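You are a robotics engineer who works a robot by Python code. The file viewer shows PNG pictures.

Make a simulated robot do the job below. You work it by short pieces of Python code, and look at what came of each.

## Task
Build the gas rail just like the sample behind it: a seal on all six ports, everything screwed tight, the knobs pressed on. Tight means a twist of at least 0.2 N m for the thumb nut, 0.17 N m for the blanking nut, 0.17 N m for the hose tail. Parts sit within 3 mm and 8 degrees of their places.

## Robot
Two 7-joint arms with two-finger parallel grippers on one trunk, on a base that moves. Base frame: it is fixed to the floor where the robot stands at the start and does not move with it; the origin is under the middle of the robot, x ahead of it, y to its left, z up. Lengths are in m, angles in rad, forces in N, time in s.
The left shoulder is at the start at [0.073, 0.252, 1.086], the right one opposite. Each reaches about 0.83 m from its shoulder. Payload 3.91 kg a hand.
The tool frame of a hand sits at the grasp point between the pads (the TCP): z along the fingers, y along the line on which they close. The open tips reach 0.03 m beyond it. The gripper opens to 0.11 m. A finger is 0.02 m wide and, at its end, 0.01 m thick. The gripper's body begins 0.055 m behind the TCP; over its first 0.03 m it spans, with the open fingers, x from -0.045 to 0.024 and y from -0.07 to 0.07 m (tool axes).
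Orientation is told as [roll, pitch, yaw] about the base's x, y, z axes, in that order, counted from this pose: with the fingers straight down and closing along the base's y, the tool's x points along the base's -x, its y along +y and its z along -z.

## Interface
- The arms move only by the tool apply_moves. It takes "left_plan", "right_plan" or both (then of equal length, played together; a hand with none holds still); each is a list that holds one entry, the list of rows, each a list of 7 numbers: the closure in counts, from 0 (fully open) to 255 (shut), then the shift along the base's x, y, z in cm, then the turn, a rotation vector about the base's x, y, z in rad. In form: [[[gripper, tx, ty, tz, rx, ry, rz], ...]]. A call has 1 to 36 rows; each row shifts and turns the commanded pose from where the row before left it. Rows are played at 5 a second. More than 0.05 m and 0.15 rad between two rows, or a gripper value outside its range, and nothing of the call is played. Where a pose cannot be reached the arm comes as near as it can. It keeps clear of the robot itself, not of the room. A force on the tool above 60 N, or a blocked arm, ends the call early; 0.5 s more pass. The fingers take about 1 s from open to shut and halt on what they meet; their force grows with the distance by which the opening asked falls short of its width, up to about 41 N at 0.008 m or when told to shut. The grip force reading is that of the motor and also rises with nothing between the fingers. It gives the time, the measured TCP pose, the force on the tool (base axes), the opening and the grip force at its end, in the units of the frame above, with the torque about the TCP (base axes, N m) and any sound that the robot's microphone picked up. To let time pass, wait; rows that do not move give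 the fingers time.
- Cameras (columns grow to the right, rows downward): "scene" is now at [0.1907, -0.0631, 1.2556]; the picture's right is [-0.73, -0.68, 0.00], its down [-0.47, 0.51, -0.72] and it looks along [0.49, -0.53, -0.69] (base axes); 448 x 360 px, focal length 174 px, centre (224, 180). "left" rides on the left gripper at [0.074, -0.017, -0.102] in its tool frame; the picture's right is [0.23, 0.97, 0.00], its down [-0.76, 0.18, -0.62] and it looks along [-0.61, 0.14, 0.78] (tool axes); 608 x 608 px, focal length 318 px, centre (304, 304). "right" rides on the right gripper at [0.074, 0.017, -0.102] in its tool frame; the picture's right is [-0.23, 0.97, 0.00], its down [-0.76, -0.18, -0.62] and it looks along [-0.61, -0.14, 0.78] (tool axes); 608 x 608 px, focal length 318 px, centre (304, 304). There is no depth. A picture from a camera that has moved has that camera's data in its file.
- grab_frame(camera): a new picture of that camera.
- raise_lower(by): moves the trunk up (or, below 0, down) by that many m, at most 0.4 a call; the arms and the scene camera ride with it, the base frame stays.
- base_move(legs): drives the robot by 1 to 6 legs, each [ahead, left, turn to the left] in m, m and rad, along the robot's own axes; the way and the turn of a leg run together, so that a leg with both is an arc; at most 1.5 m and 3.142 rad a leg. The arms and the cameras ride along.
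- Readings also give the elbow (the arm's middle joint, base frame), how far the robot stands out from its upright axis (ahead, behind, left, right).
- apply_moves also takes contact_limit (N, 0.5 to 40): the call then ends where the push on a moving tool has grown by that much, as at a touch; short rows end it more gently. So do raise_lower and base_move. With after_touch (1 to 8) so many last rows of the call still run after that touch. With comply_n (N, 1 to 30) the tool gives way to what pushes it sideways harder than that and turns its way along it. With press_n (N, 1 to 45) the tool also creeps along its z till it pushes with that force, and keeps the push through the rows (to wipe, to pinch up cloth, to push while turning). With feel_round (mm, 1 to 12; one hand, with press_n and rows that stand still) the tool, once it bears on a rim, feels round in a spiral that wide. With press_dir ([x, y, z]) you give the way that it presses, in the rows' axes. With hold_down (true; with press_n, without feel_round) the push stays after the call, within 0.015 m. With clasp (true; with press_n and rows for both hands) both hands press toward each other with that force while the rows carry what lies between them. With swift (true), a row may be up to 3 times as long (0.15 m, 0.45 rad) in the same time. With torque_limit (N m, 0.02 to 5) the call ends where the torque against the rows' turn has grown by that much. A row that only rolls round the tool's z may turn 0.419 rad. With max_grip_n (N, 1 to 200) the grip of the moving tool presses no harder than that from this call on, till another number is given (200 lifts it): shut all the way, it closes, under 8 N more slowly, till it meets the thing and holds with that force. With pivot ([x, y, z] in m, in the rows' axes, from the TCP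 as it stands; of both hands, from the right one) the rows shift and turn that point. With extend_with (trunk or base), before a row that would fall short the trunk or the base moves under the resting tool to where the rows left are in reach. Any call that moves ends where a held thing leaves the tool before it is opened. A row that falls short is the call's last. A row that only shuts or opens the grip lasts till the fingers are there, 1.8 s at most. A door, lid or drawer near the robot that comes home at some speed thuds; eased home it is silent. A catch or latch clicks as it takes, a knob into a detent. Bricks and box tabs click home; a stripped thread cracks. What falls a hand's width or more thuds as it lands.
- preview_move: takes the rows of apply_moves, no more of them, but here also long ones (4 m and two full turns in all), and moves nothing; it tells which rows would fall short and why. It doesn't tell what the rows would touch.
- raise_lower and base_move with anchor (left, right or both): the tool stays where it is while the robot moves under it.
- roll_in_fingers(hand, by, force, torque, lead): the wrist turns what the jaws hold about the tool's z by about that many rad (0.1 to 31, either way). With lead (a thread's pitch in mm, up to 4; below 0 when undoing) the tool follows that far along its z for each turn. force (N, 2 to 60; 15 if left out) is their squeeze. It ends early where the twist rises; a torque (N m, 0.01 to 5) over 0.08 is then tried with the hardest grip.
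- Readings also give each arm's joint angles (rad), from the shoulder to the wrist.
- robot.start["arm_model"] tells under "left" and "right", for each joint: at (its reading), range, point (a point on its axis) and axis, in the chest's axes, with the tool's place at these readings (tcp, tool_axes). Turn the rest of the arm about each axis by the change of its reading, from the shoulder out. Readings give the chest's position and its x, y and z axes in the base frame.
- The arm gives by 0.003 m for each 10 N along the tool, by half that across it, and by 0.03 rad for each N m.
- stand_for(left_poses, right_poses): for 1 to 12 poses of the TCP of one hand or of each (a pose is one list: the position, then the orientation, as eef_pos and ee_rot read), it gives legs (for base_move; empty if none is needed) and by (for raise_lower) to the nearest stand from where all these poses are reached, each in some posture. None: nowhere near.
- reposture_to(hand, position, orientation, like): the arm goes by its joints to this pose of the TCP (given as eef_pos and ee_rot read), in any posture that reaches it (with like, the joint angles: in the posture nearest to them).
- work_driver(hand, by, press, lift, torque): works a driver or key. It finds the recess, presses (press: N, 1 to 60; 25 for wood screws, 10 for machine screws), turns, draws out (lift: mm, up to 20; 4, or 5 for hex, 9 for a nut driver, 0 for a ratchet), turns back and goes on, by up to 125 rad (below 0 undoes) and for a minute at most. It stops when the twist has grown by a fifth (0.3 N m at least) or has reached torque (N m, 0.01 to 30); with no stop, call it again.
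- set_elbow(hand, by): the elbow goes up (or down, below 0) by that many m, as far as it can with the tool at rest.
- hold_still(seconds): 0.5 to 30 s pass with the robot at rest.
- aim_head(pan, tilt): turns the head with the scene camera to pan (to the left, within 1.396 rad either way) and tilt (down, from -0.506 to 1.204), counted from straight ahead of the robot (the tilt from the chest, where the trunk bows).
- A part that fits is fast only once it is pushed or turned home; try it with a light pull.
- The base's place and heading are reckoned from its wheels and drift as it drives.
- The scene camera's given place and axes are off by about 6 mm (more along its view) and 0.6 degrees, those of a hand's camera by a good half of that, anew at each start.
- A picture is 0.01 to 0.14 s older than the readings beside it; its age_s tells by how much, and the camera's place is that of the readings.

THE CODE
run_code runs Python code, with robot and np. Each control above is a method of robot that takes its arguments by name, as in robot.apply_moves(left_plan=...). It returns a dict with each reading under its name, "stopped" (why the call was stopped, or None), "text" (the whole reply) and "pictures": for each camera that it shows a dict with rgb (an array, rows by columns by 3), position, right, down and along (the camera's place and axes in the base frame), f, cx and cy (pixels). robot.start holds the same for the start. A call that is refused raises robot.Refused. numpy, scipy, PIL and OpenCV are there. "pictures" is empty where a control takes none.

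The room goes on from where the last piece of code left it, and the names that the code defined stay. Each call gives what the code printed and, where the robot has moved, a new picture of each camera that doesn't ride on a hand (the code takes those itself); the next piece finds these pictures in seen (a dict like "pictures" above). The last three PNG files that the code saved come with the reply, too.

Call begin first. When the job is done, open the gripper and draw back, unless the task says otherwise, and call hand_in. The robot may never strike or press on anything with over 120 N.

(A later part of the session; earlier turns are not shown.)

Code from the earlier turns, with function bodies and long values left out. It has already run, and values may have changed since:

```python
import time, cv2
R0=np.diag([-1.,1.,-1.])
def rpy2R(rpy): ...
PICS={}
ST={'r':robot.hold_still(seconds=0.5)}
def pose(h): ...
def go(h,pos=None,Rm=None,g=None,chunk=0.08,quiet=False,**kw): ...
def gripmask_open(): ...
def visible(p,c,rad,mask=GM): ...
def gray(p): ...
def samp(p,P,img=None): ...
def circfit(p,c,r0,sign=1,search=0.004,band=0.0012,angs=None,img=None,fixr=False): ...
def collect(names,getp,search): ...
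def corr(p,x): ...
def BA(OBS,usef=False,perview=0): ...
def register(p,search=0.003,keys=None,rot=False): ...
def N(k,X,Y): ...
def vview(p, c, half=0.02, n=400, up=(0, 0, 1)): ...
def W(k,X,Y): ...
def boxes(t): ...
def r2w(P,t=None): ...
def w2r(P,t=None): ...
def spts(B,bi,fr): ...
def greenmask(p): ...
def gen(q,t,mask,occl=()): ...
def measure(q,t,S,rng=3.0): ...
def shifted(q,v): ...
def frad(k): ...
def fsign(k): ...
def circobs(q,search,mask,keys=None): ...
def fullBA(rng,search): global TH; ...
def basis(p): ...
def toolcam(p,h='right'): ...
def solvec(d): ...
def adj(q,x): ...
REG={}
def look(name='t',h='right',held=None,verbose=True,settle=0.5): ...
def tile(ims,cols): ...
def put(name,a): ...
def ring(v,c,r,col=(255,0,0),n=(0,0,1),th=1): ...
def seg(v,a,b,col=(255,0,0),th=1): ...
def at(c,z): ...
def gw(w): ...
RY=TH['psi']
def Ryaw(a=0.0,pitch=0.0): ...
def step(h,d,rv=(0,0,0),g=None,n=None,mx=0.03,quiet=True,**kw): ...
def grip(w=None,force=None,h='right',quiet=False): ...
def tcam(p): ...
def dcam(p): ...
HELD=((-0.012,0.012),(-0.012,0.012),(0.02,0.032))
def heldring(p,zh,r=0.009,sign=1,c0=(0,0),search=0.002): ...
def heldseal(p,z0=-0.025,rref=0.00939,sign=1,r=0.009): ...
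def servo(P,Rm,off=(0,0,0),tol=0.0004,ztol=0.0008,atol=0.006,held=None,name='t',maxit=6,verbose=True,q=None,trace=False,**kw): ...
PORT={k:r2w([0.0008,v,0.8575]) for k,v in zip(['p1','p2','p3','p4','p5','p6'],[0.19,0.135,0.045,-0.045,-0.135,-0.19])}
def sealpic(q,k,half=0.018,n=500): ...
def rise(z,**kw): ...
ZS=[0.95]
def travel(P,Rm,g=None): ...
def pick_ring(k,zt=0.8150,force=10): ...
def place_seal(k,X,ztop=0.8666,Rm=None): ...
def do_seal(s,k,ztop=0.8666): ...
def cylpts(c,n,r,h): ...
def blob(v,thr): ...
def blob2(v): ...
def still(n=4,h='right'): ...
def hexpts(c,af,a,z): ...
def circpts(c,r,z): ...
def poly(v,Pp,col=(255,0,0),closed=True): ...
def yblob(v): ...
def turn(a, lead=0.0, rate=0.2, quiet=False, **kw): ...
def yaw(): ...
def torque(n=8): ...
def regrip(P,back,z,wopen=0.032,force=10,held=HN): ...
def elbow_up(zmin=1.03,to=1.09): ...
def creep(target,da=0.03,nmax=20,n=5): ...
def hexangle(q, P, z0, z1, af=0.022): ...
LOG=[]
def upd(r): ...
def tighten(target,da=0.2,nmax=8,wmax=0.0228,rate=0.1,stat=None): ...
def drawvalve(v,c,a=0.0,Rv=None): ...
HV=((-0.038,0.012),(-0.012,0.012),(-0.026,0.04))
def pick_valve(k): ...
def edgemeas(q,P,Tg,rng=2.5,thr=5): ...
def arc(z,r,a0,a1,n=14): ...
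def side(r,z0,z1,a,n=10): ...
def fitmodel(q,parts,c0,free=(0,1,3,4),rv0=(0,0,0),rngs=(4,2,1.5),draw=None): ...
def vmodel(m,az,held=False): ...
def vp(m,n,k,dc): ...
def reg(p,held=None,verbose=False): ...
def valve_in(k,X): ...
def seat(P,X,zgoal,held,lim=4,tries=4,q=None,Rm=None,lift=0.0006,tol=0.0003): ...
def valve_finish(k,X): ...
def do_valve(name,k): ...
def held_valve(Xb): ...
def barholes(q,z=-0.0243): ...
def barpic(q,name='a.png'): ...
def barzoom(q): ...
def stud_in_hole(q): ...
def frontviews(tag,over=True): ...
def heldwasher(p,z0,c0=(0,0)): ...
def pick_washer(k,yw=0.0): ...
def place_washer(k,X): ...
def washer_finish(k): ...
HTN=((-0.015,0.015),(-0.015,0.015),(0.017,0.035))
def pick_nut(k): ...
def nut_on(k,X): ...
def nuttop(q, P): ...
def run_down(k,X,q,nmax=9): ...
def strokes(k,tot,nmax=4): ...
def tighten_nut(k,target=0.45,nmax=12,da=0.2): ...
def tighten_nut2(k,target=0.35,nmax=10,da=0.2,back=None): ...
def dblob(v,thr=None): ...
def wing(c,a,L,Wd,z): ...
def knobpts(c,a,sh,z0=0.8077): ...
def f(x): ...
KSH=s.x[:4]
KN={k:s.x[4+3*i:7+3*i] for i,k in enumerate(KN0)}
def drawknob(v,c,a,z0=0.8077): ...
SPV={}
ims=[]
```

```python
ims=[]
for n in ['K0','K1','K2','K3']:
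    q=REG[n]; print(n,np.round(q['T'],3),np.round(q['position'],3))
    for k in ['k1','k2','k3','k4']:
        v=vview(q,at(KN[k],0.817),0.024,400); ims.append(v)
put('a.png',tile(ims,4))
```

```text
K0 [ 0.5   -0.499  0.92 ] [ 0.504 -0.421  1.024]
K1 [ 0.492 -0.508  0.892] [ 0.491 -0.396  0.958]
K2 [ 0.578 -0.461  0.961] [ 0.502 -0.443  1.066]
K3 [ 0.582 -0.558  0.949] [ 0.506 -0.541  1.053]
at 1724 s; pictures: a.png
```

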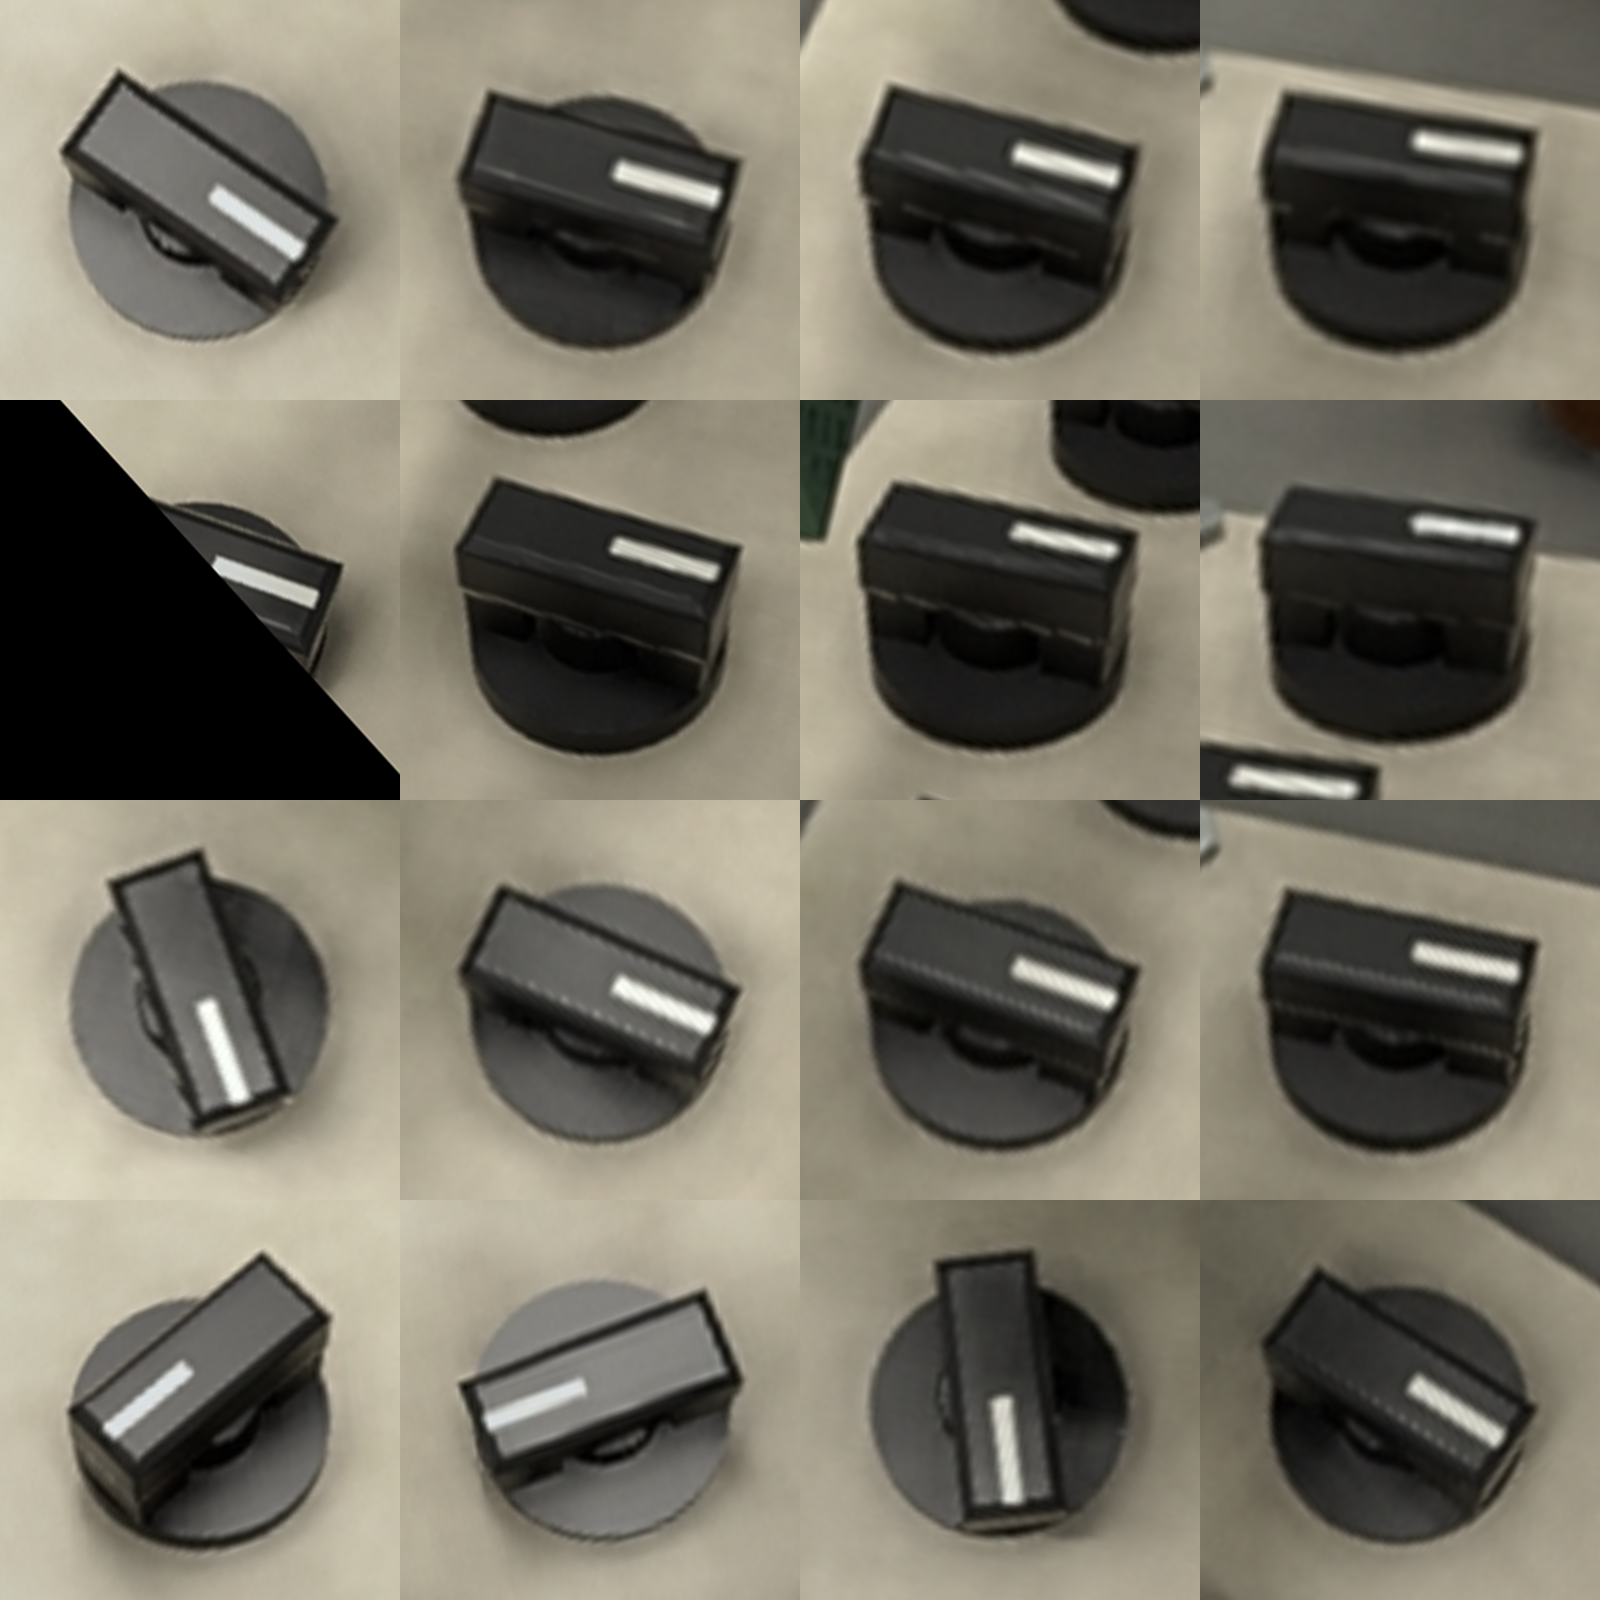

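```python
ZS[0]=0.99
def knob_over(k):
    c=KN[k]; Rm=rpy2R([0,0,c[2]])
    travel(c,Rm,g=gw(0.032))
    go('right',at(c,0.90),Rm,quiet=True)
    q=servo(at(c,0.868),Rm,tol=0.0006,ztol=0.001,atol=0.01)
    v=vview(q,at(c,0.82),0.035,600); drawknob(v,c[:2],c[2]); return q,v
q,v=knob_over('k2')
put('a.png',tile([v['rgb'],cv2.resize(np.ascontiguousarray(q['rgb'][::-1,::-1]),(600,600))],2))
```

```text
servo it 2 err mm [-0.22  0.03  0.13] rot [ 0.0031  0.004  -0.0035] T [ 0.5249 -0.4973  0.8679] n (60, 1) res 0.04 F [-0.1, 0.55, -0.17] w 0.0318
at 1732 s; pictures: scene, a.png
```

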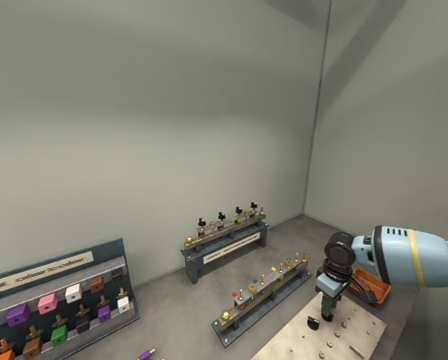

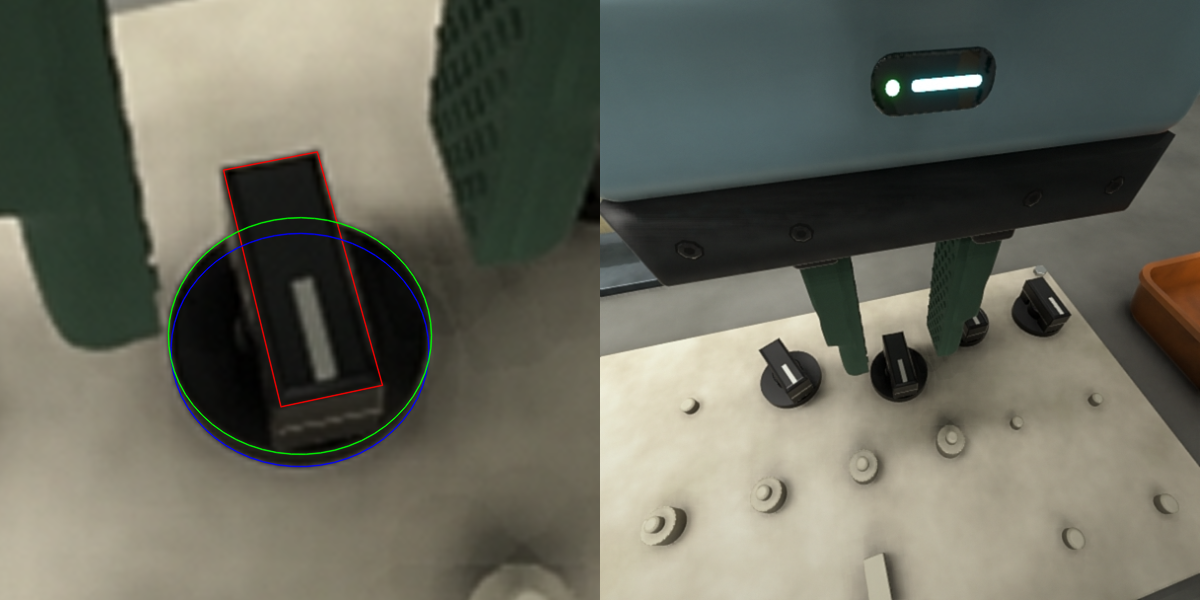

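```python
HK=((-0.018,0.018),(-0.018,0.018),(0.02,0.045))
def knob_grip(k,q):
    c=KN[k]; Rm=rpy2R([0,0,c[2]])
    step('right',[0,0,0.8497-q['T'][2]],g=gw(0.024),contact_limit=3)
    q=servo(at(c,0.8497),Rm,tol=0.0005,ztol=0.0006,atol=0.01,contact_limit=3,maxit=3)
    grip(None,12); grip(None,200)
    q=look('t',held=HK); print('F',still())
    X=R0@(q['R'].T@(at(c,0.8077)-q['T'])); print('X',np.round(X*1000,2))
    v=vview(q,at(c,0.82),0.03,600); drawknob(v,c[:2],c[2])
    step('right',[0,0,0.012],n=3); print('F',still())
    q2=look('t',held=HK)
    d=dcam(q2); v2=vview(d,X+[0,0,0.012],0.03,600); drawknob(v2,X[:2],0,X[2])
    return X,v,v2
X,v,v2=knob_grip('k2',q)
put('a.png',tile([v,v2],2))
```

```text
servo it 1 err mm [ 0.49 -0.23  0.13] rot [ 0.0025  0.0015 -0.0046] T [ 0.5242 -0.497   0.8496] n (53, 0) res 0.11 F [0.26, 0.18, -0.12] w 0.0239
t=1736.5 pos=[0.5221, -0.4977, 0.8492] rot=[-0.002, -0.004, -0.028] F=[0.14, -0.02, -0.09] M=[0.02, 0.02, 0.02] w=0.0143 gf=10.0 elb=[0.2374, -0.5317, 1.1558] | right joints allow a turn about the tool's z of: [2.618, -3.142]
t=1737.5 pos=[0.5242, -0.4983, 0.8503] rot=[-0.004, -0.004, -0.028] F=[-0.55, -0.04, 1.05] M=[-0.03, 0.02, -0.03] w=0.0106 gf=37.6 elb=[0.2374, -0.5317, 1.1558] | right joints allow a turn about the tool's z of: [2.618, -3.142]
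  true [ 0.5239 -0.497   0.8501] rpy [-0.0032 -0.0032 -0.0278] vs read mm [-0.1  1.4 -0.2] n (55, 0) res 0.04 w 0.0106
F [ 0.01  0.06 -0.13]
X [  0.56  -0.09 -42.45]
F [ 0.3  -0.04 -0.05]
  true [ 0.5247 -0.4975  0.8621] rpy [-0.0023 -0.0022 -0.0273] vs read mm [1.5 0.7 0.4] n (60, 1) res 0.06 w 0.0106
at 1741 s; pictures: scene, a.png
```

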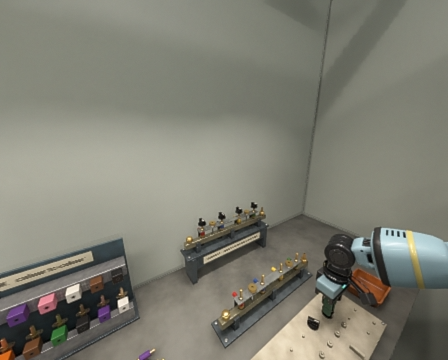

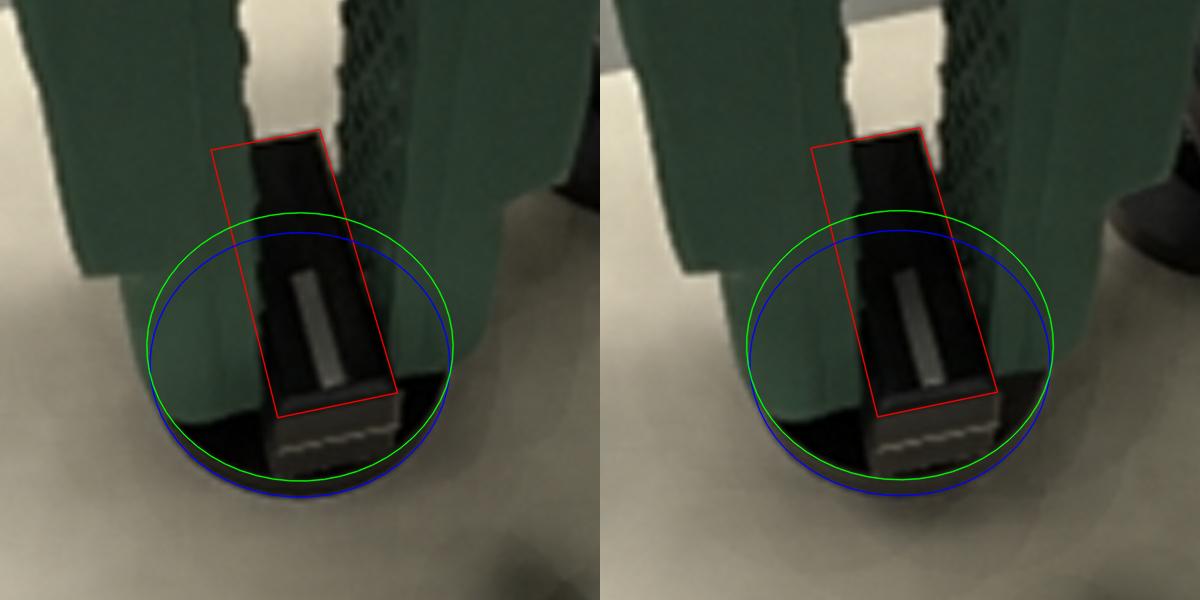

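```python
SP={'p2':PORT['p2']+[0,0,0],'p3':PORT['p3']+[0,0.0001,0],'p4':PORT['p4']+[-0.0004,0.0002,0],'p5':PORT['p5']+[-0.0004,0,0]}
def knob_on(k,X,nmax=8):
    P=SP[k]; travel(P,Ryaw(0))
    q=servo(at(P,0.936),Ryaw(0),off=R0@X,held=HK,tol=0.001,ztol=0.002)
    q=servo(at(P,0.927),Ryaw(0),off=R0@X,held=HK,q=q,tol=0.0003,atol=0.007,contact_limit=2)
    v0=vview(q,at(P,0.925),0.035,600)
    for i in range(nmax):
        b=q['T']+q['R']@R0@X; e=(P-b)[:2]
        r=step('right',[0.6*e[0],0.6*e[1],-0.0017],n=3,contact_limit=3)
        q=look('t',held=HK,verbose=False); b=q['T']+q['R']@R0@X; F=ST['r']['right_mean force']; print(i,bool(r['stopped']),F,np.round((b-P)[:2]*1000,2),'z %.4f'%b[2])
        if r['stopped'] or F[2]>2: break
    v1=vview(q,at(P,0.925),0.035,600); put('a.png',tile([v0,v1],2)); return q
q=knob_on('p2',X)
```

```text
servo it 1 err mm [ 0.57 -0.42  1.79] rot [ 0.0006 -0.0043 -0.0038] T [ 0.6706 -0.2716  0.9767] n (270, 1) res 0.12 F [0.03, 0.33, -0.03] w 0.0106
  servo it 1 err mm [ 0.14 -0.15 -0.61] rot [ 0.0012 -0.0035 -0.0045] T [ 0.671  -0.2718  0.9701] n (273, 1) res 0.08 F [0.17, 0.25, 0.15] w 0.0106
0 False [-0.03, -0.12, -0.47] [-0.04 -0.01] z 0.9254
1 False [-0.12, -0.09, -0.12] [-0.06 -0.05] z 0.9240
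2 False [-0.07, 0.35, 0.11] [0.21 0.  ] z 0.9228
3 False [-0.04, 0.1, -0.3] [0.2  0.07] z 0.9207
4 False [0.3, -0.23, 0.14] [0.24 0.19] z 0.9186
5 False [0.07, -0.15, -0.23] [0.12 0.06] z 0.9176
6 False [1.53, 1.37, 0.14] [ 0.22 -0.23] z 0.9153
7 False [-0.02, 0.28, 0.19] [ 0.27 -0.36] z 0.9129
at 1759 s; pictures: scene, a.png
```

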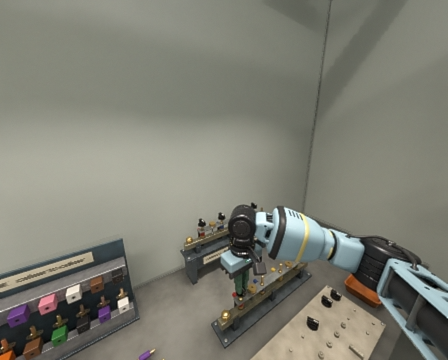

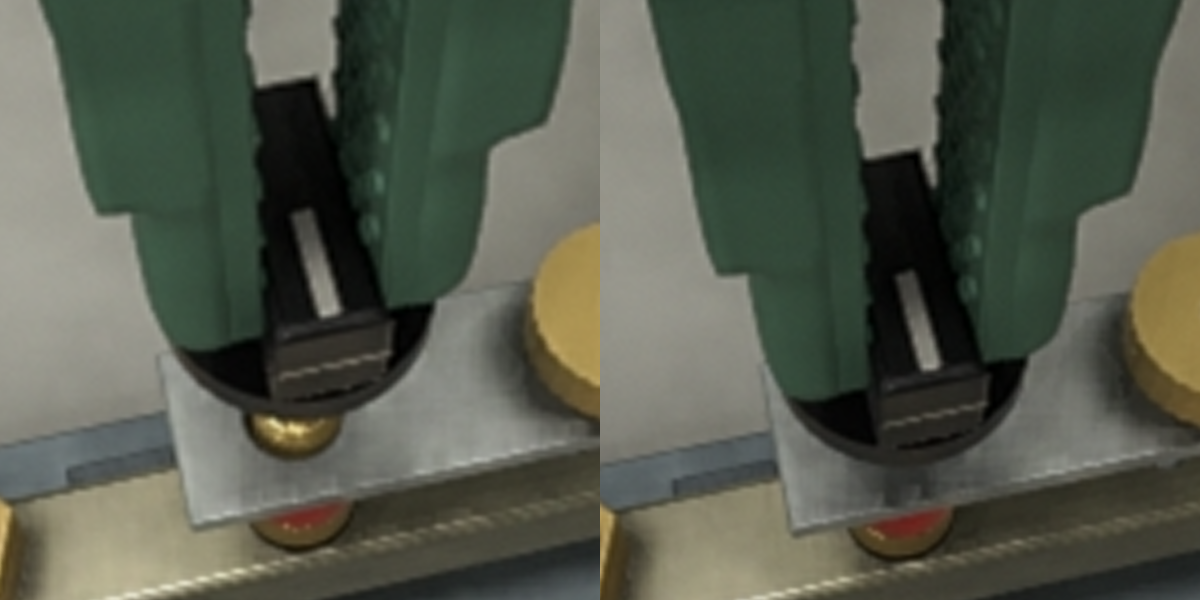

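```python
def kstate(P,X):
    q=look('t',held=HK,verbose=False); b=q['T']+q['R']@R0@X; F=ST['r']['right_mean force']
    print('F',F,'xy',np.round((b-P)[:2]*1000,2),'z %.4f'%b[2],'yaw %.3f'%yaw(),'w',q['w']); return q,b,np.array(F)
P=SP['p2']
for i in range(10):
    r=step('right',[0,0,-0.0008],n=2,contact_limit=8)
    q,b,F=kstate(P,X)
    if F[2]>5 or r['stopped']: break
d=dcam(q); v2=vview(d,X+[0,0,0.012],0.03,600); drawknob(v2,X[:2],0,X[2]); put('a.png',v2['rgb'])
```

```text
F [-0.19, -0.05, -0.21] xy [ 0.3  -0.28] z 0.9130 yaw 0.007 w 0.0106
  NOTE 1761.2 ['heard: snap']
F [3.49, 0.5, -0.8] xy [0.61 0.05] z 0.9117 yaw 0.004 w 0.0106
F [1.76, 1.72, 2.1] xy [0.59 0.04] z 0.9117 yaw 0.004 w 0.0106
F [0.52, 0.65, 2.26] xy [0.46 0.02] z 0.9118 yaw 0.003 w 0.0106
F [1.5, 1.66, 4.38] xy [ 0.41 -0.01] z 0.9118 yaw 0.003 w 0.0106
F [1.36, 1.51, 6.38] xy [ 0.37 -0.05] z 0.9118 yaw 0.003 w 0.0106
at 1766 s; pictures: scene, a.png
```

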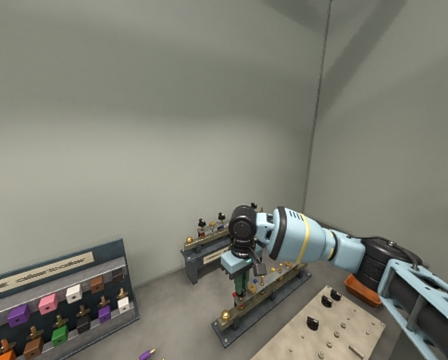

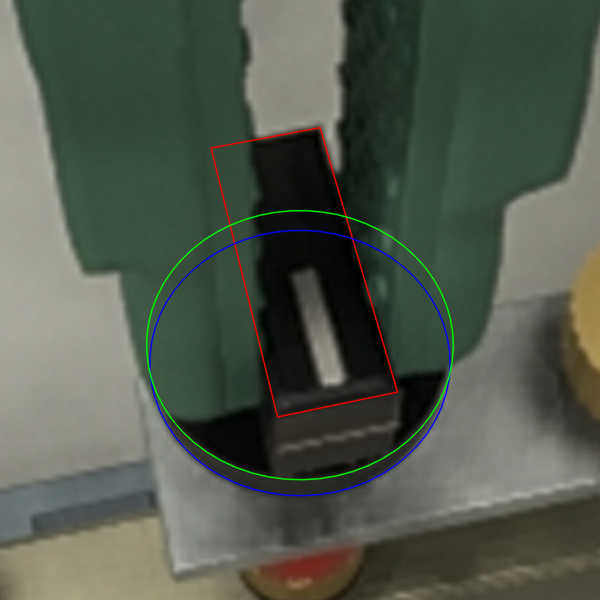

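```python
def press_pull(P,X,fp=16,pull=4):
    for i in range(8):
        r=step('right',[0,0,-0.001],n=2)
        q,b,F=kstate(P,X)
        if F[2]>fp: break
    print('back')
    step('right',[0,0,F[2]*0.0003],n=3); q,b,F=kstate(P,X)
    for i in range(6):
        step('right',[0,0,0.0007],n=2); q,b,F=kstate(P,X)
        if F[2]<-pull: break
    ok=F[2]<-pull*0.8
    step('right',[0,0,F[2]*0.0003-0.0006],n=3); q,b,F=kstate(P,X)
    return ok,q
ok,q=press_pull(P,X); print(ok)
d=dcam(q); v2=vview(d,X+[0,0,0.012],0.03,600); drawknob(v2,X[:2],0,X[2]); put('a.png',v2['rgb'])
```

```text
F [0.54, -0.04, 8.31] xy [ 0.38 -0.02] z 0.9118 yaw 0.003 w 0.0106
F [0.02, 0.08, 10.47] xy [ 0.38 -0.02] z 0.9118 yaw 0.003 w 0.0106
F [0.75, 0.85, 11.57] xy [ 0.44 -0.03] z 0.9117 yaw 0.003 w 0.0106
F [-0.25, -0.26, 13.72] xy [ 0.45 -0.03] z 0.9118 yaw 0.003 w 0.0106
F [-0.64, -0.14, 15.64] xy [ 0.47 -0.02] z 0.9117 yaw 0.002 w 0.0106
F [-0.29, -0.82, 17.55] xy [ 0.47 -0.01] z 0.9118 yaw 0.002 w 0.0106
back
F [-0.87, 2.51, 4.86] xy [ 0.51 -0.04] z 0.9117 yaw 0.004 w 0.0106
F [0.1, 0.44, 3.51] xy [ 0.51 -0.04] z 0.9117 yaw 0.004 w 0.0106
F [0.55, 0.01, 3.87] xy [ 0.5  -0.04] z 0.9117 yaw 0.004 w 0.0106
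F [0.07, 0.45, 4.18] xy [ 0.5  -0.08] z 0.9118 yaw 0.004 w 0.0106
F [0.62, 0.26, 2.47] xy [ 0.49 -0.08] z 0.9118 yaw 0.004 w 0.0106
F [0.47, -0.17, 2.15] xy [ 0.48 -0.06] z 0.9117 yaw 0.004 w 0.0106
F [0.33, -0.24, 0.31] xy [ 0.48 -0.05] z 0.9117 yaw 0.004 w 0.0106
F [0.3, -0.09, -0.28] xy [ 0.49 -0.06] z 0.9118 yaw 0.004 w 0.0106
False
at 1781 s; pictures: scene, a.png
```

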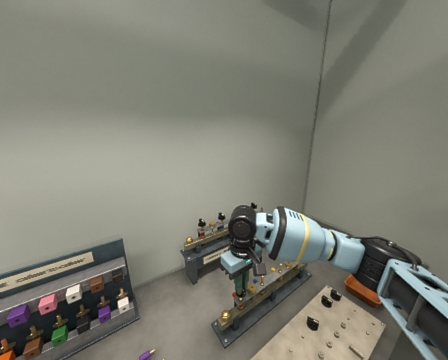

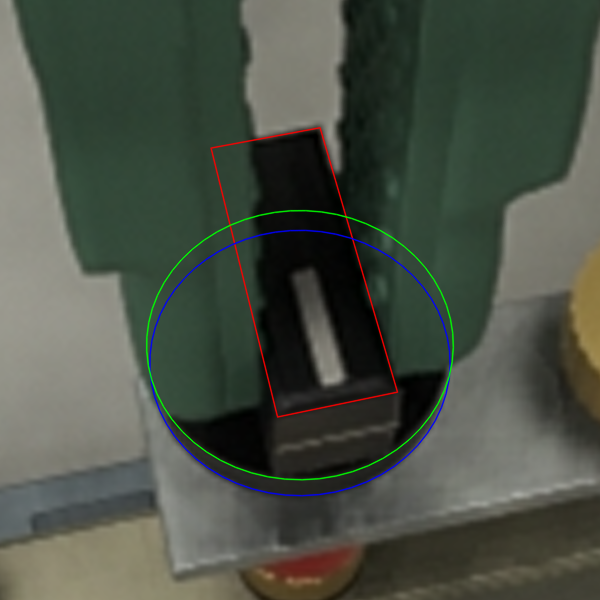

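```python
def pulltest(P,X,pull=3):
    q,b0,F=kstate(P,X)
    for i in range(14):
        step('right',[0,0,0.0007 if F[2]<2 else F[2]*0.0003],n=2); q,b,F=kstate(P,X)
        if F[2]<-pull or b[2]-b0[2]>0.001: break
    ok=F[2]<-pull*0.8 and b[2]-b0[2]<0.001
    for i in range(5):
        if F[2]>-0.7: break
        step('right',[0,0,min(-0.0008,F[2]*0.0003)],n=2); q,b,F=kstate(P,X)
    return ok,q
ok,q=pulltest(P,X); print(ok)
```

```text
F [-0.08, 0.21, -0.25] xy [ 0.48 -0.06] z 0.9118 yaw 0.004 w 0.0106
F [0.4, -0.23, 1.07] xy [ 0.48 -0.05] z 0.9118 yaw 0.004 w 0.0106
F [-0.21, 0.29, -2.82] xy [ 0.49 -0.05] z 0.9118 yaw 0.004 w 0.0106
F [-0.25, 0.54, -2.95] xy [ 0.5  -0.06] z 0.9118 yaw 0.004 w 0.0106
F [-0.5, 0.66, -2.83] xy [ 0.5  -0.07] z 0.9118 yaw 0.004 w 0.0106
F [0.87, 2.37, -5.44] xy [ 0.28 -0.13] z 0.9119 yaw 0.004 w 0.0106
F [1.34, 2.39, -1.22] xy [ 0.26 -0.15] z 0.9119 yaw 0.004 w 0.0106
F [1.17, 2.3, 1.25] xy [ 0.23 -0.15] z 0.9119 yaw 0.004 w 0.0106
True
at 1789 s; pictures: scene
```

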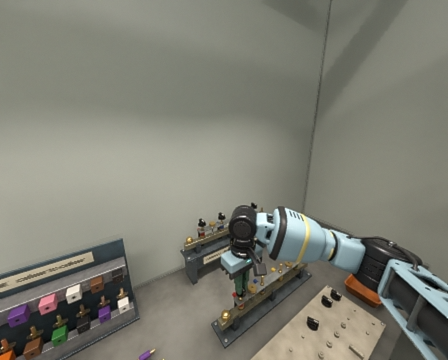

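```python
def knob_release(P):
    grip(0.032,quiet=True); step('right',[0,0,0.03],n=3); q=look('t')
    v=vview(q,at(P,0.92),0.035,600); drawknob(v,P[:2],RY,0.9118); return v
v0=knob_release(P)
q,v=knob_over('k1')
put('a.png',tile([v0,v],2))
```

```text
true [ 0.6708 -0.273   0.9834] rpy [ 0.     -0.0053  0.0039] vs read mm [-0.7  1.8  0.2] n (269, 1) res 0.09 w 0.032
  servo it 2 err mm [0.44 0.42 0.54] rot [ 0.0033 -0.001  -0.0014] T [ 0.5362 -0.4398  0.8675] n (108, 0) res 0.14 F [0.07, 0.13, 0.0] w 0.032
at 1799 s; pictures: scene, a.png
```

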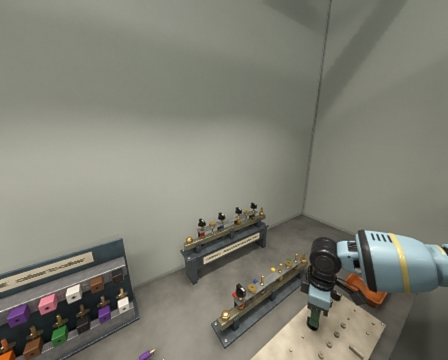

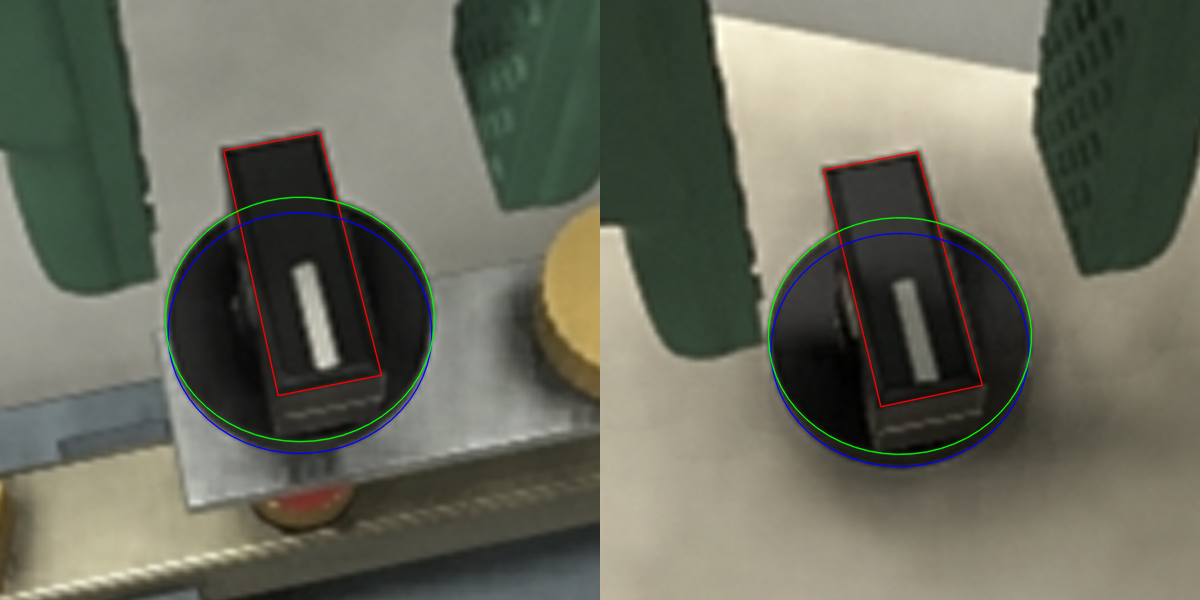

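```python
X,v,v2=knob_grip('k1',q)
put('a.png',tile([v,v2],2))
```

```text
servo it 0 err mm [0.15 0.03 0.12] rot [ 0.0047 -0.003   0.    ] T [ 0.5365 -0.4394  0.8496] n (88, 0) res 0.16 F [-0.12, -0.08, 0.01] w 0.024
t=1801.7 pos=[0.5364, -0.44, 0.849] rot=[-0.003, 0.001, 0.452] F=[0.18, -0.1, -0.28] M=[0.02, -0.01, -0.03] w=0.0143 gf=9.6 elb=[0.261, -0.5301, 1.1433] | right joints allow a turn about the tool's z of: [2.967, -2.967]
t=1802.7 pos=[0.5372, -0.4402, 0.8498] rot=[-0.003, 0.001, 0.452] F=[0.07, -0.26, 1.65] M=[0.05, 0.04, 0.0] w=0.0108 gf=37.3 elb=[0.261, -0.5301, 1.1433] | right joints allow a turn about the tool's z of: [2.967, -2.967]
  true [ 0.5367 -0.4395  0.8501] rpy [-0.0039  0.0019  0.4539] vs read mm [-0.5  0.7  0.3] n (94, 0) res 0.14 w 0.0108
F [-0.12 -0.5   2.68]
X [  0.13   0.32 -42.35]
F [ 0.06 -0.34  0.04]
  true [ 0.5368 -0.4396  0.8618] rpy [-0.0034  0.0022  0.4537] vs read mm [1.  1.5 0.7] n (109, 0) res 0.18 w 0.0108
at 1806 s; pictures: scene, a.png
```

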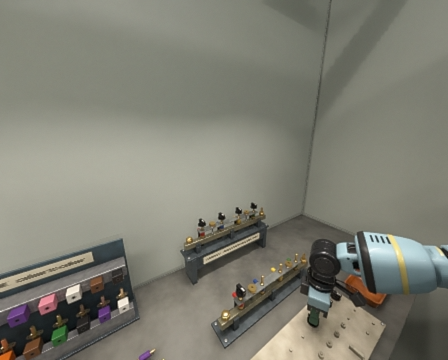

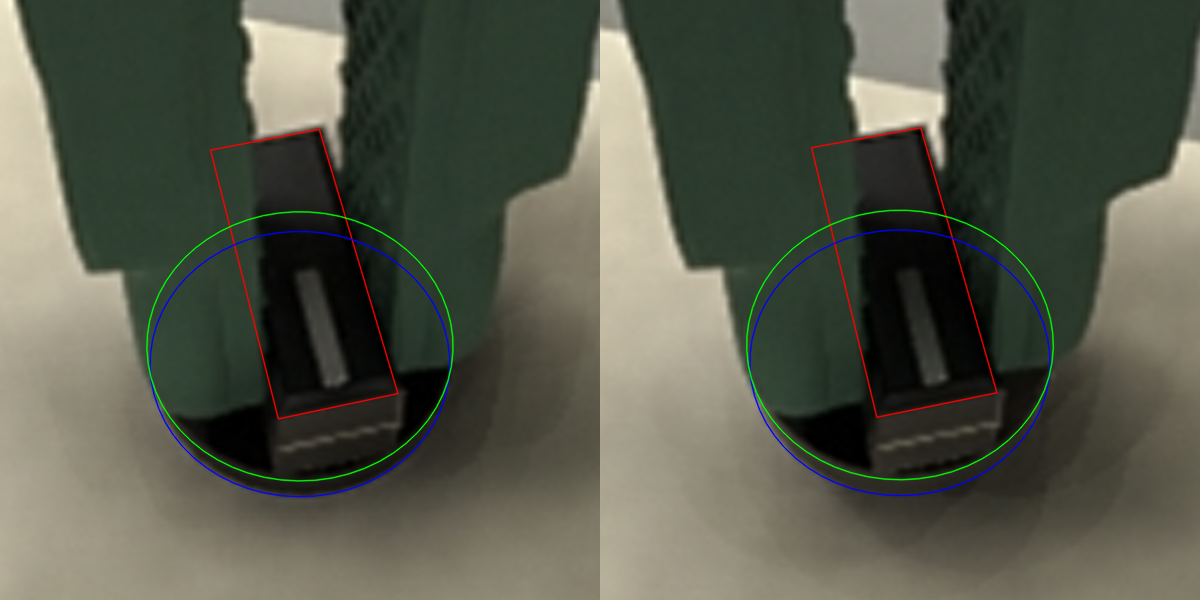

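```python
X[1]=-0.0001
def knob_press(P,X,fp=15):
    n0=len(LOG)
    for i in range(16):
        r=step('right',[0,0,-0.001],n=2)
        q,b,F=kstate(P,X)
        if F[2]>fp or np.abs(F[:2]).max()>10: break
    step('right',[0,0,F[2]*0.0004],n=3)
    return q,b,LOG[n0:]
P=SP['p3']; q=knob_on('p3',X)
b=q['T']+q['R']@R0@X
if b[2]<0.916:
    q,b,snd=knob_press(P,X); print(snd)
    ok,q=pulltest(P,X); print(ok)
```

```text
servo it 1 err mm [-0.52 -0.25 -0.09] rot [ 0.0006  0.0013 -0.0029] T [ 0.672  -0.3617  0.9784] n (339, 2) res 0.10 F [0.09, 0.03, -0.28] w 0.0108
  servo it 2 err mm [-0.12  0.16 -0.05] rot [ 0.0002  0.0013 -0.0032] T [ 0.6716 -0.3621  0.9694] n (329, 2) res 0.10 F [0.0, -0.28, 0.21] w 0.0108
0 False [0.02, 0.14, -0.29] [-0.23 -0.75] z 0.9257
1 False [-0.34, 0.31, -0.65] [ 0.33 -0.13] z 0.9239
2 False [-0.04, -0.29, -0.21] [ 0.47 -0.34] z 0.9228
3 False [0.06, -0.51, 0.07] [-0.24  0.39] z 0.9208
4 False [0.28, -0.74, 0.03] [0.28 0.5 ] z 0.9186
5 False [-0.11, -0.13, -0.02] [0.06 0.01] z 0.9167
6 False [0.83, 0.51, -0.38] [-0.23 -0.33] z 0.9156
7 False [0.57, -0.07, 0.18] [-0.12 -0.43] z 0.9137
  NOTE 1825.5 ['heard: snap']
F [2.64, -0.91, -0.52] xy [ 0.03 -0.02] z 0.9121 yaw 0.006 w 0.0108
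F [2.53, -1.2, 1.82] xy [-0. -0.] z 0.9120 yaw 0.007 w 0.0108
F [2.12, -1.06, 2.26] xy [-0.04  0.02] z 0.9120 yaw 0.007 w 0.0108
F [2.49, -1.64, 5.97] xy [-0.07  0.04] z 0.9120 yaw 0.005 w 0.0108
F [1.52, 0.9, 8.02] xy [-0.09  0.01] z 0.9120 yaw 0.007 w 0.0108
F [1.45, 0.71, 9.07] xy [-0.1  -0.01] z 0.9120 yaw 0.007 w 0.0108
F [0.09, -0.1, 11.45] xy [-0.09  0.03] z 0.9120 yaw 0.007 w 0.0108
F [1.64, -1.43, 11.6] xy [-0.14  0.06] z 0.9121 yaw 0.005 w 0.0108
F [-0.16, -0.63, 15.22] xy [-0.13  0.09] z 0.9120 yaw 0.005 w 0.0108
[(1825.5, ['heard: snap'])]
F [1.12, 1.17, 3.01] xy [-0.13  0.02] z 0.9121 yaw 0.006 w 0.0108
F [2.58, -1.34, 1.78] xy [-0.17  0.09] z 0.9120 yaw 0.006 w 0.0108
F [-0.76, -1.63, 0.42] xy [0.01 0.25] z 0.9120 yaw 0.006 w 0.0108
F [-0.81, -0.64, -0.05] xy [0.01 0.25] z 0.9120 yaw 0.006 w 0.0108
F [2.44, -1.97, -2.62] xy [-0.07  0.13] z 0.9121 yaw 0.006 w 0.0108
F [1.5, 1.54, -2.85] xy [-0.11  0.23] z 0.9120 yaw 0.005 w 0.0108
F [2.36, 2.49, -4.67] xy [-0.13  0.18] z 0.9120 yaw 0.005 w 0.0108
F [-1.89, 2.24, -0.3] xy [0.05 0.03] z 0.9120 yaw 0.004 w 0.0108
True
at 1844 s; pictures: scene, a.png
```

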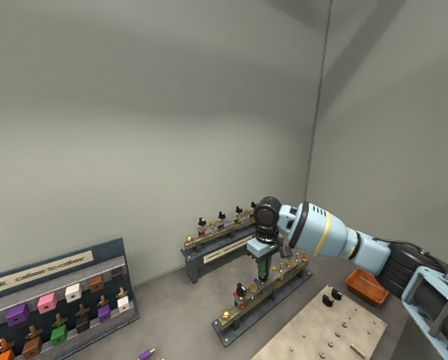

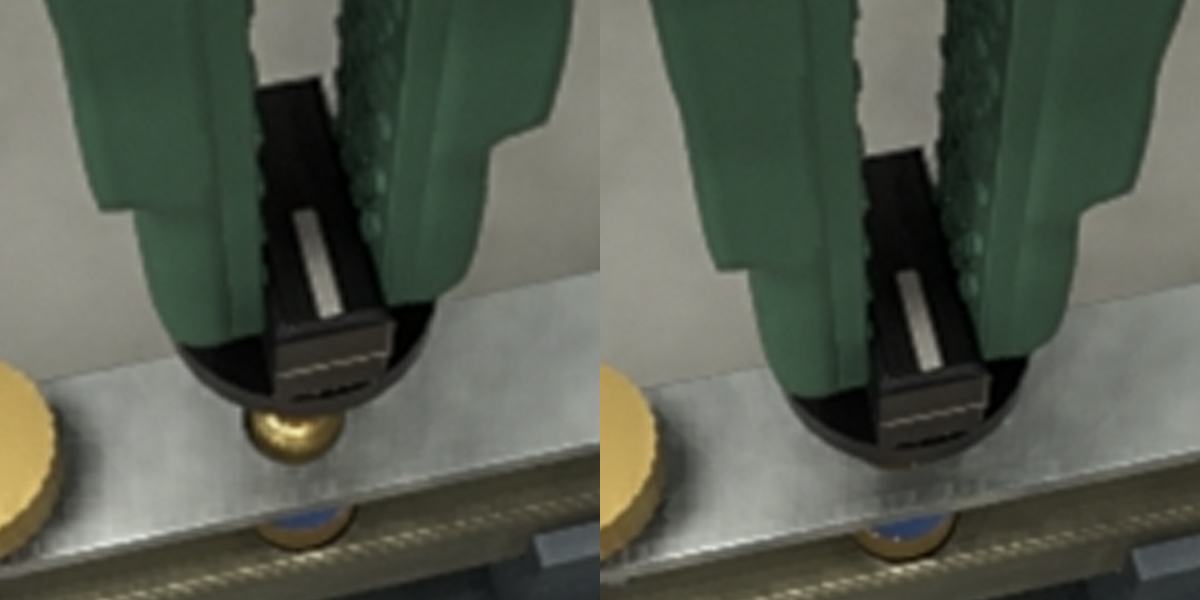

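```python
v0=knob_release(P)
q,v=knob_over('k3')
put('a.png',tile([v0,v],2))
```

```text
true [ 0.6711 -0.3628  0.9848] rpy [-0.0012 -0.0063  0.006 ] vs read mm [0.4 0.7 0.7] n (344, 2) res 0.09 w 0.0316
  servo it 1 err mm [0.27 0.36 0.48] rot [ 0.0007  0.0002 -0.0004] T [ 0.5467 -0.5446  0.8675] n (52, 0) res 0.09 F [-0.15, 0.1, -0.07] w 0.0316
at 1852 s; pictures: scene, a.png
```

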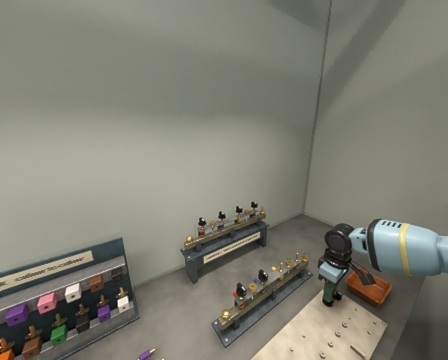

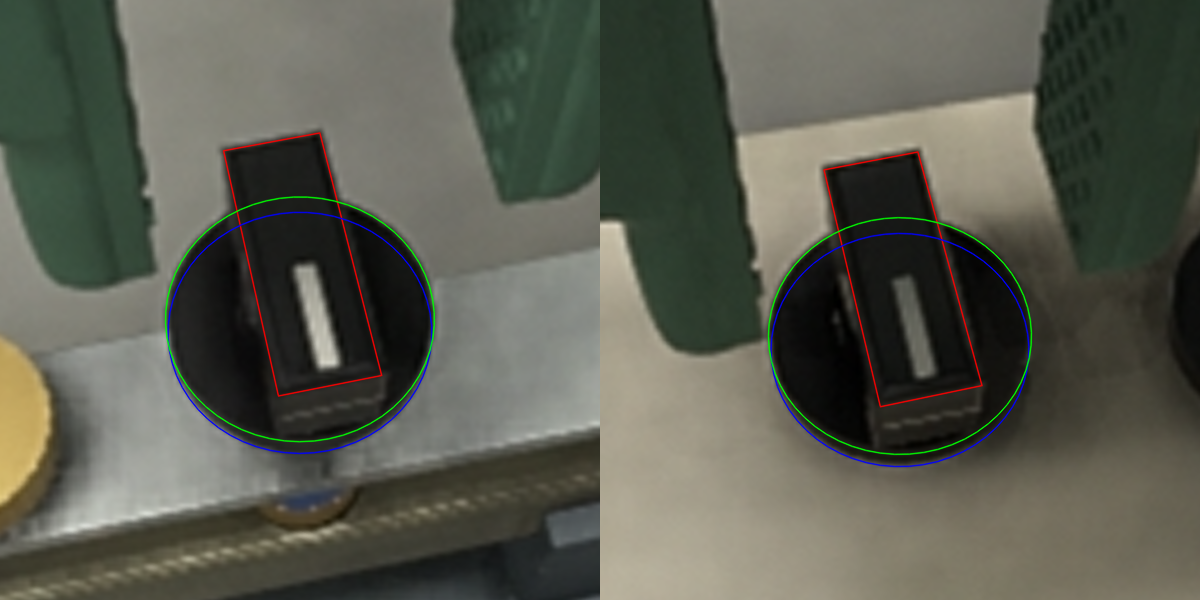

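```python
X,v,v2=knob_grip('k3',q)
put('a.png',tile([v,v2],2))
```

```text
servo it 2 err mm [0.19 0.23 0.41] rot [-0.0012  0.002   0.0001] T [ 0.5468 -0.5445  0.8493] n (50, 1) res 0.05 F [-0.13, 0.02, -0.21] w 0.0239
t=1857.5 pos=[0.5459, -0.5453, 0.8492] rot=[0.0, 0.001, 0.047] F=[-0.07, 0.04, -0.07] M=[0.01, -0.04, -0.01] w=0.0142 gf=7.9 elb=[0.2552, -0.531, 1.1456] | right joints allow a turn about the tool's z of: [2.967, -2.967]
t=1858.2 pos=[0.5459, -0.5453, 0.8491] rot=[0.0, 0.001, 0.047] F=[-0.12, -0.19, -0.1] M=[0.0, -0.03, 0.0] w=0.0137 gf=38.5 elb=[0.2552, -0.531, 1.1456] | right joints allow a turn about the tool's z of: [2.967, -2.967]
  true [ 0.5467 -0.5444  0.8492] rpy [ 0.0011 -0.002   0.0471] vs read mm [0.8 0.9 0.1] n (49, 0) res 0.04 w 0.0137
F [-0.04  0.1  -0.28]
X [  0.17   0.16 -41.54]
F [-0.03  0.06 -0.27]
  true [ 0.5472 -0.5446  0.8609] rpy [ 0.0003 -0.0015  0.0461] vs read mm [0.2 1.1 0.8] n (50, 0) res 0.08 w 0.0137
at 1862 s; pictures: scene, a.png
```

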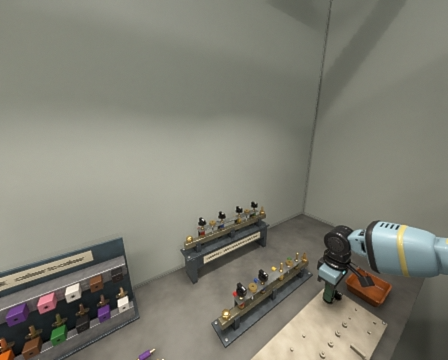

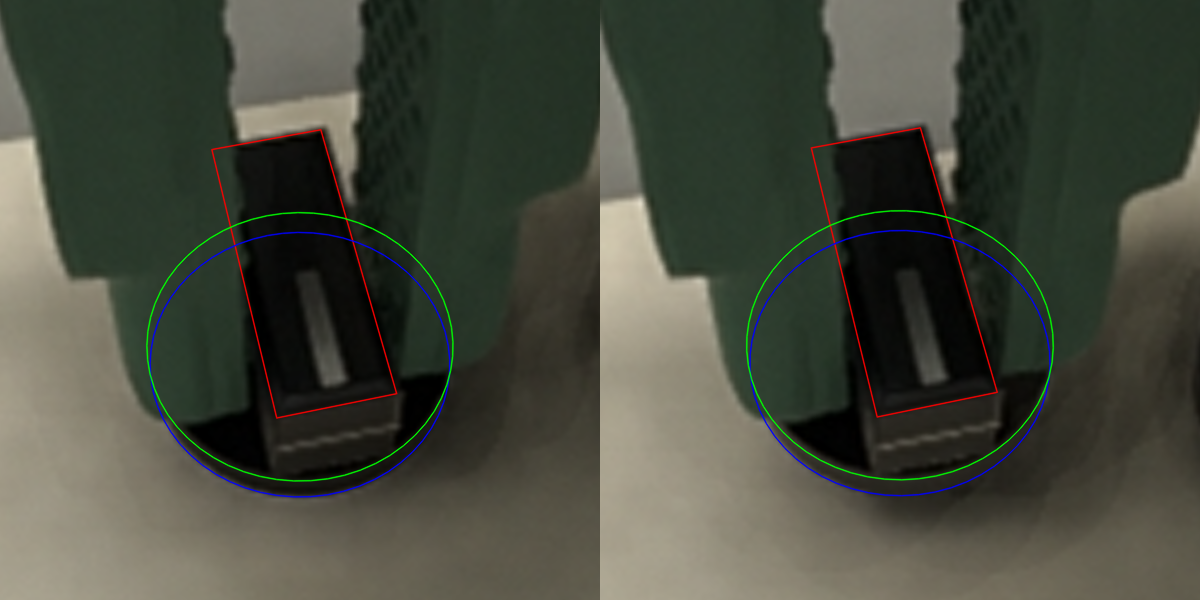

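```python
c=KN['k3']; Rm=rpy2R([0,0,c[2]])
step('right',[0,0,-0.009],n=3)
for i in range(6):
    r=step('right',[0,0,-0.0008],n=2); q=look('t',held=HK,verbose=False); F=ST['r']['right_mean force']; print(F,np.round(q['T'],4))
    if F[2]>0.8 or q['T'][2]<0.8492: break
grip(0.024)
step('right',[0,0,0.003],n=2)
def knob_grip(k,q,zg=0.8508):
    c=KN[k]; Rm=rpy2R([0,0,c[2]])
    if q is not None: step('right',[0,0,zg-q['T'][2]],g=gw(0.024),contact_limit=3)
    q=servo(at(c,zg),Rm,tol=0.0005,ztol=0.0005,atol=0.01,contact_limit=3,maxit=3)
    grip(None,12); grip(None,200)
    q=look('t',held=HK); print('F',still())
    X=R0@(q['R'].T@(at(c,0.8077)-q['T'])); print('X',np.round(X*1000,2))
    v=vview(q,at(c,0.82),0.03,600); drawknob(v,c[:2],c[2])
    step('right',[0,0,0.012],n=3); print('F',still())
    q2=look('t',held=HK)
    d=dcam(q2); v2=vview(d,X+[0,0,0.012],0.03,600); drawknob(v2,X[:2],0,X[2])
    return X,v,v2
X,v,v2=knob_grip('k3',None)
put('a.png',tile([v,v2],2))
```

```text
[0.08, -0.05, -0.11] [ 0.5463 -0.5449  0.853 ]
[-0.16, 0.19, -0.08] [ 0.5469 -0.5449  0.8503]
[-0.08, 0.03, 0.0] [ 0.5467 -0.5452  0.8494]
[-0.23, -0.28, -0.11] [ 0.5469 -0.5442  0.8497]
[-0.03, -0.4, 2.25] [ 0.547  -0.5442  0.8497]
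t=1869.3 pos=[0.5459, -0.5451, 0.8483] rot=[0.0, 0.0, 0.047] F=[-0.02, -0.32, 0.6] M=[-0.01, -0.01, 0.01] w=0.0238 gf=0.2 elb=[0.2564, -0.5302, 1.1444] | right joints allow a turn about the tool's z of: [2.967, -2.967]
  servo it 0 err mm [-0.18 -0.1  -0.31] rot [-0.      0.0003 -0.0015] T [ 0.5472 -0.5441  0.8511] n (50, 0) res 0.14 F [-0.43, -0.14, 0.13] w 0.0238
t=1872.1 pos=[0.5466, -0.5444, 0.8508] rot=[0.0, 0.0, 0.047] F=[0.05, -0.04, 0.06] M=[-0.01, 0.02, -0.03] w=0.0109 gf=14.4 elb=[0.255, -0.5316, 1.145] | right joints allow a turn about the tool's z of: [2.967, -2.967]
t=1872.8 pos=[0.5466, -0.5445, 0.8508] rot=[0.0, 0.0, 0.047] F=[0.09, 0.19, -0.02] M=[0.01, -0.02, 0.01] w=0.0108 gf=40.7 elb=[0.255, -0.5316, 1.145] | right joints allow a turn about the tool's z of: [2.967, -2.967]
  true [ 0.5471 -0.5441  0.8511] rpy [ 0.     -0.0003  0.0488] vs read mm [0.5 0.4 0.3] n (50, 0) res 0.13 w 0.0108
F [ 0.22 -0.21 -0.05]
X [ -0.18  -0.08 -43.41]
F [-0.1  -0.07 -0.31]
  true [ 0.5475 -0.5445  0.8631] rpy [-0.0004 -0.0008  0.0469] vs read mm [ 1.  -0.8  0.5] n (50, 0) res 0.05 w 0.0108
at 1877 s; pictures: scene, a.png
```

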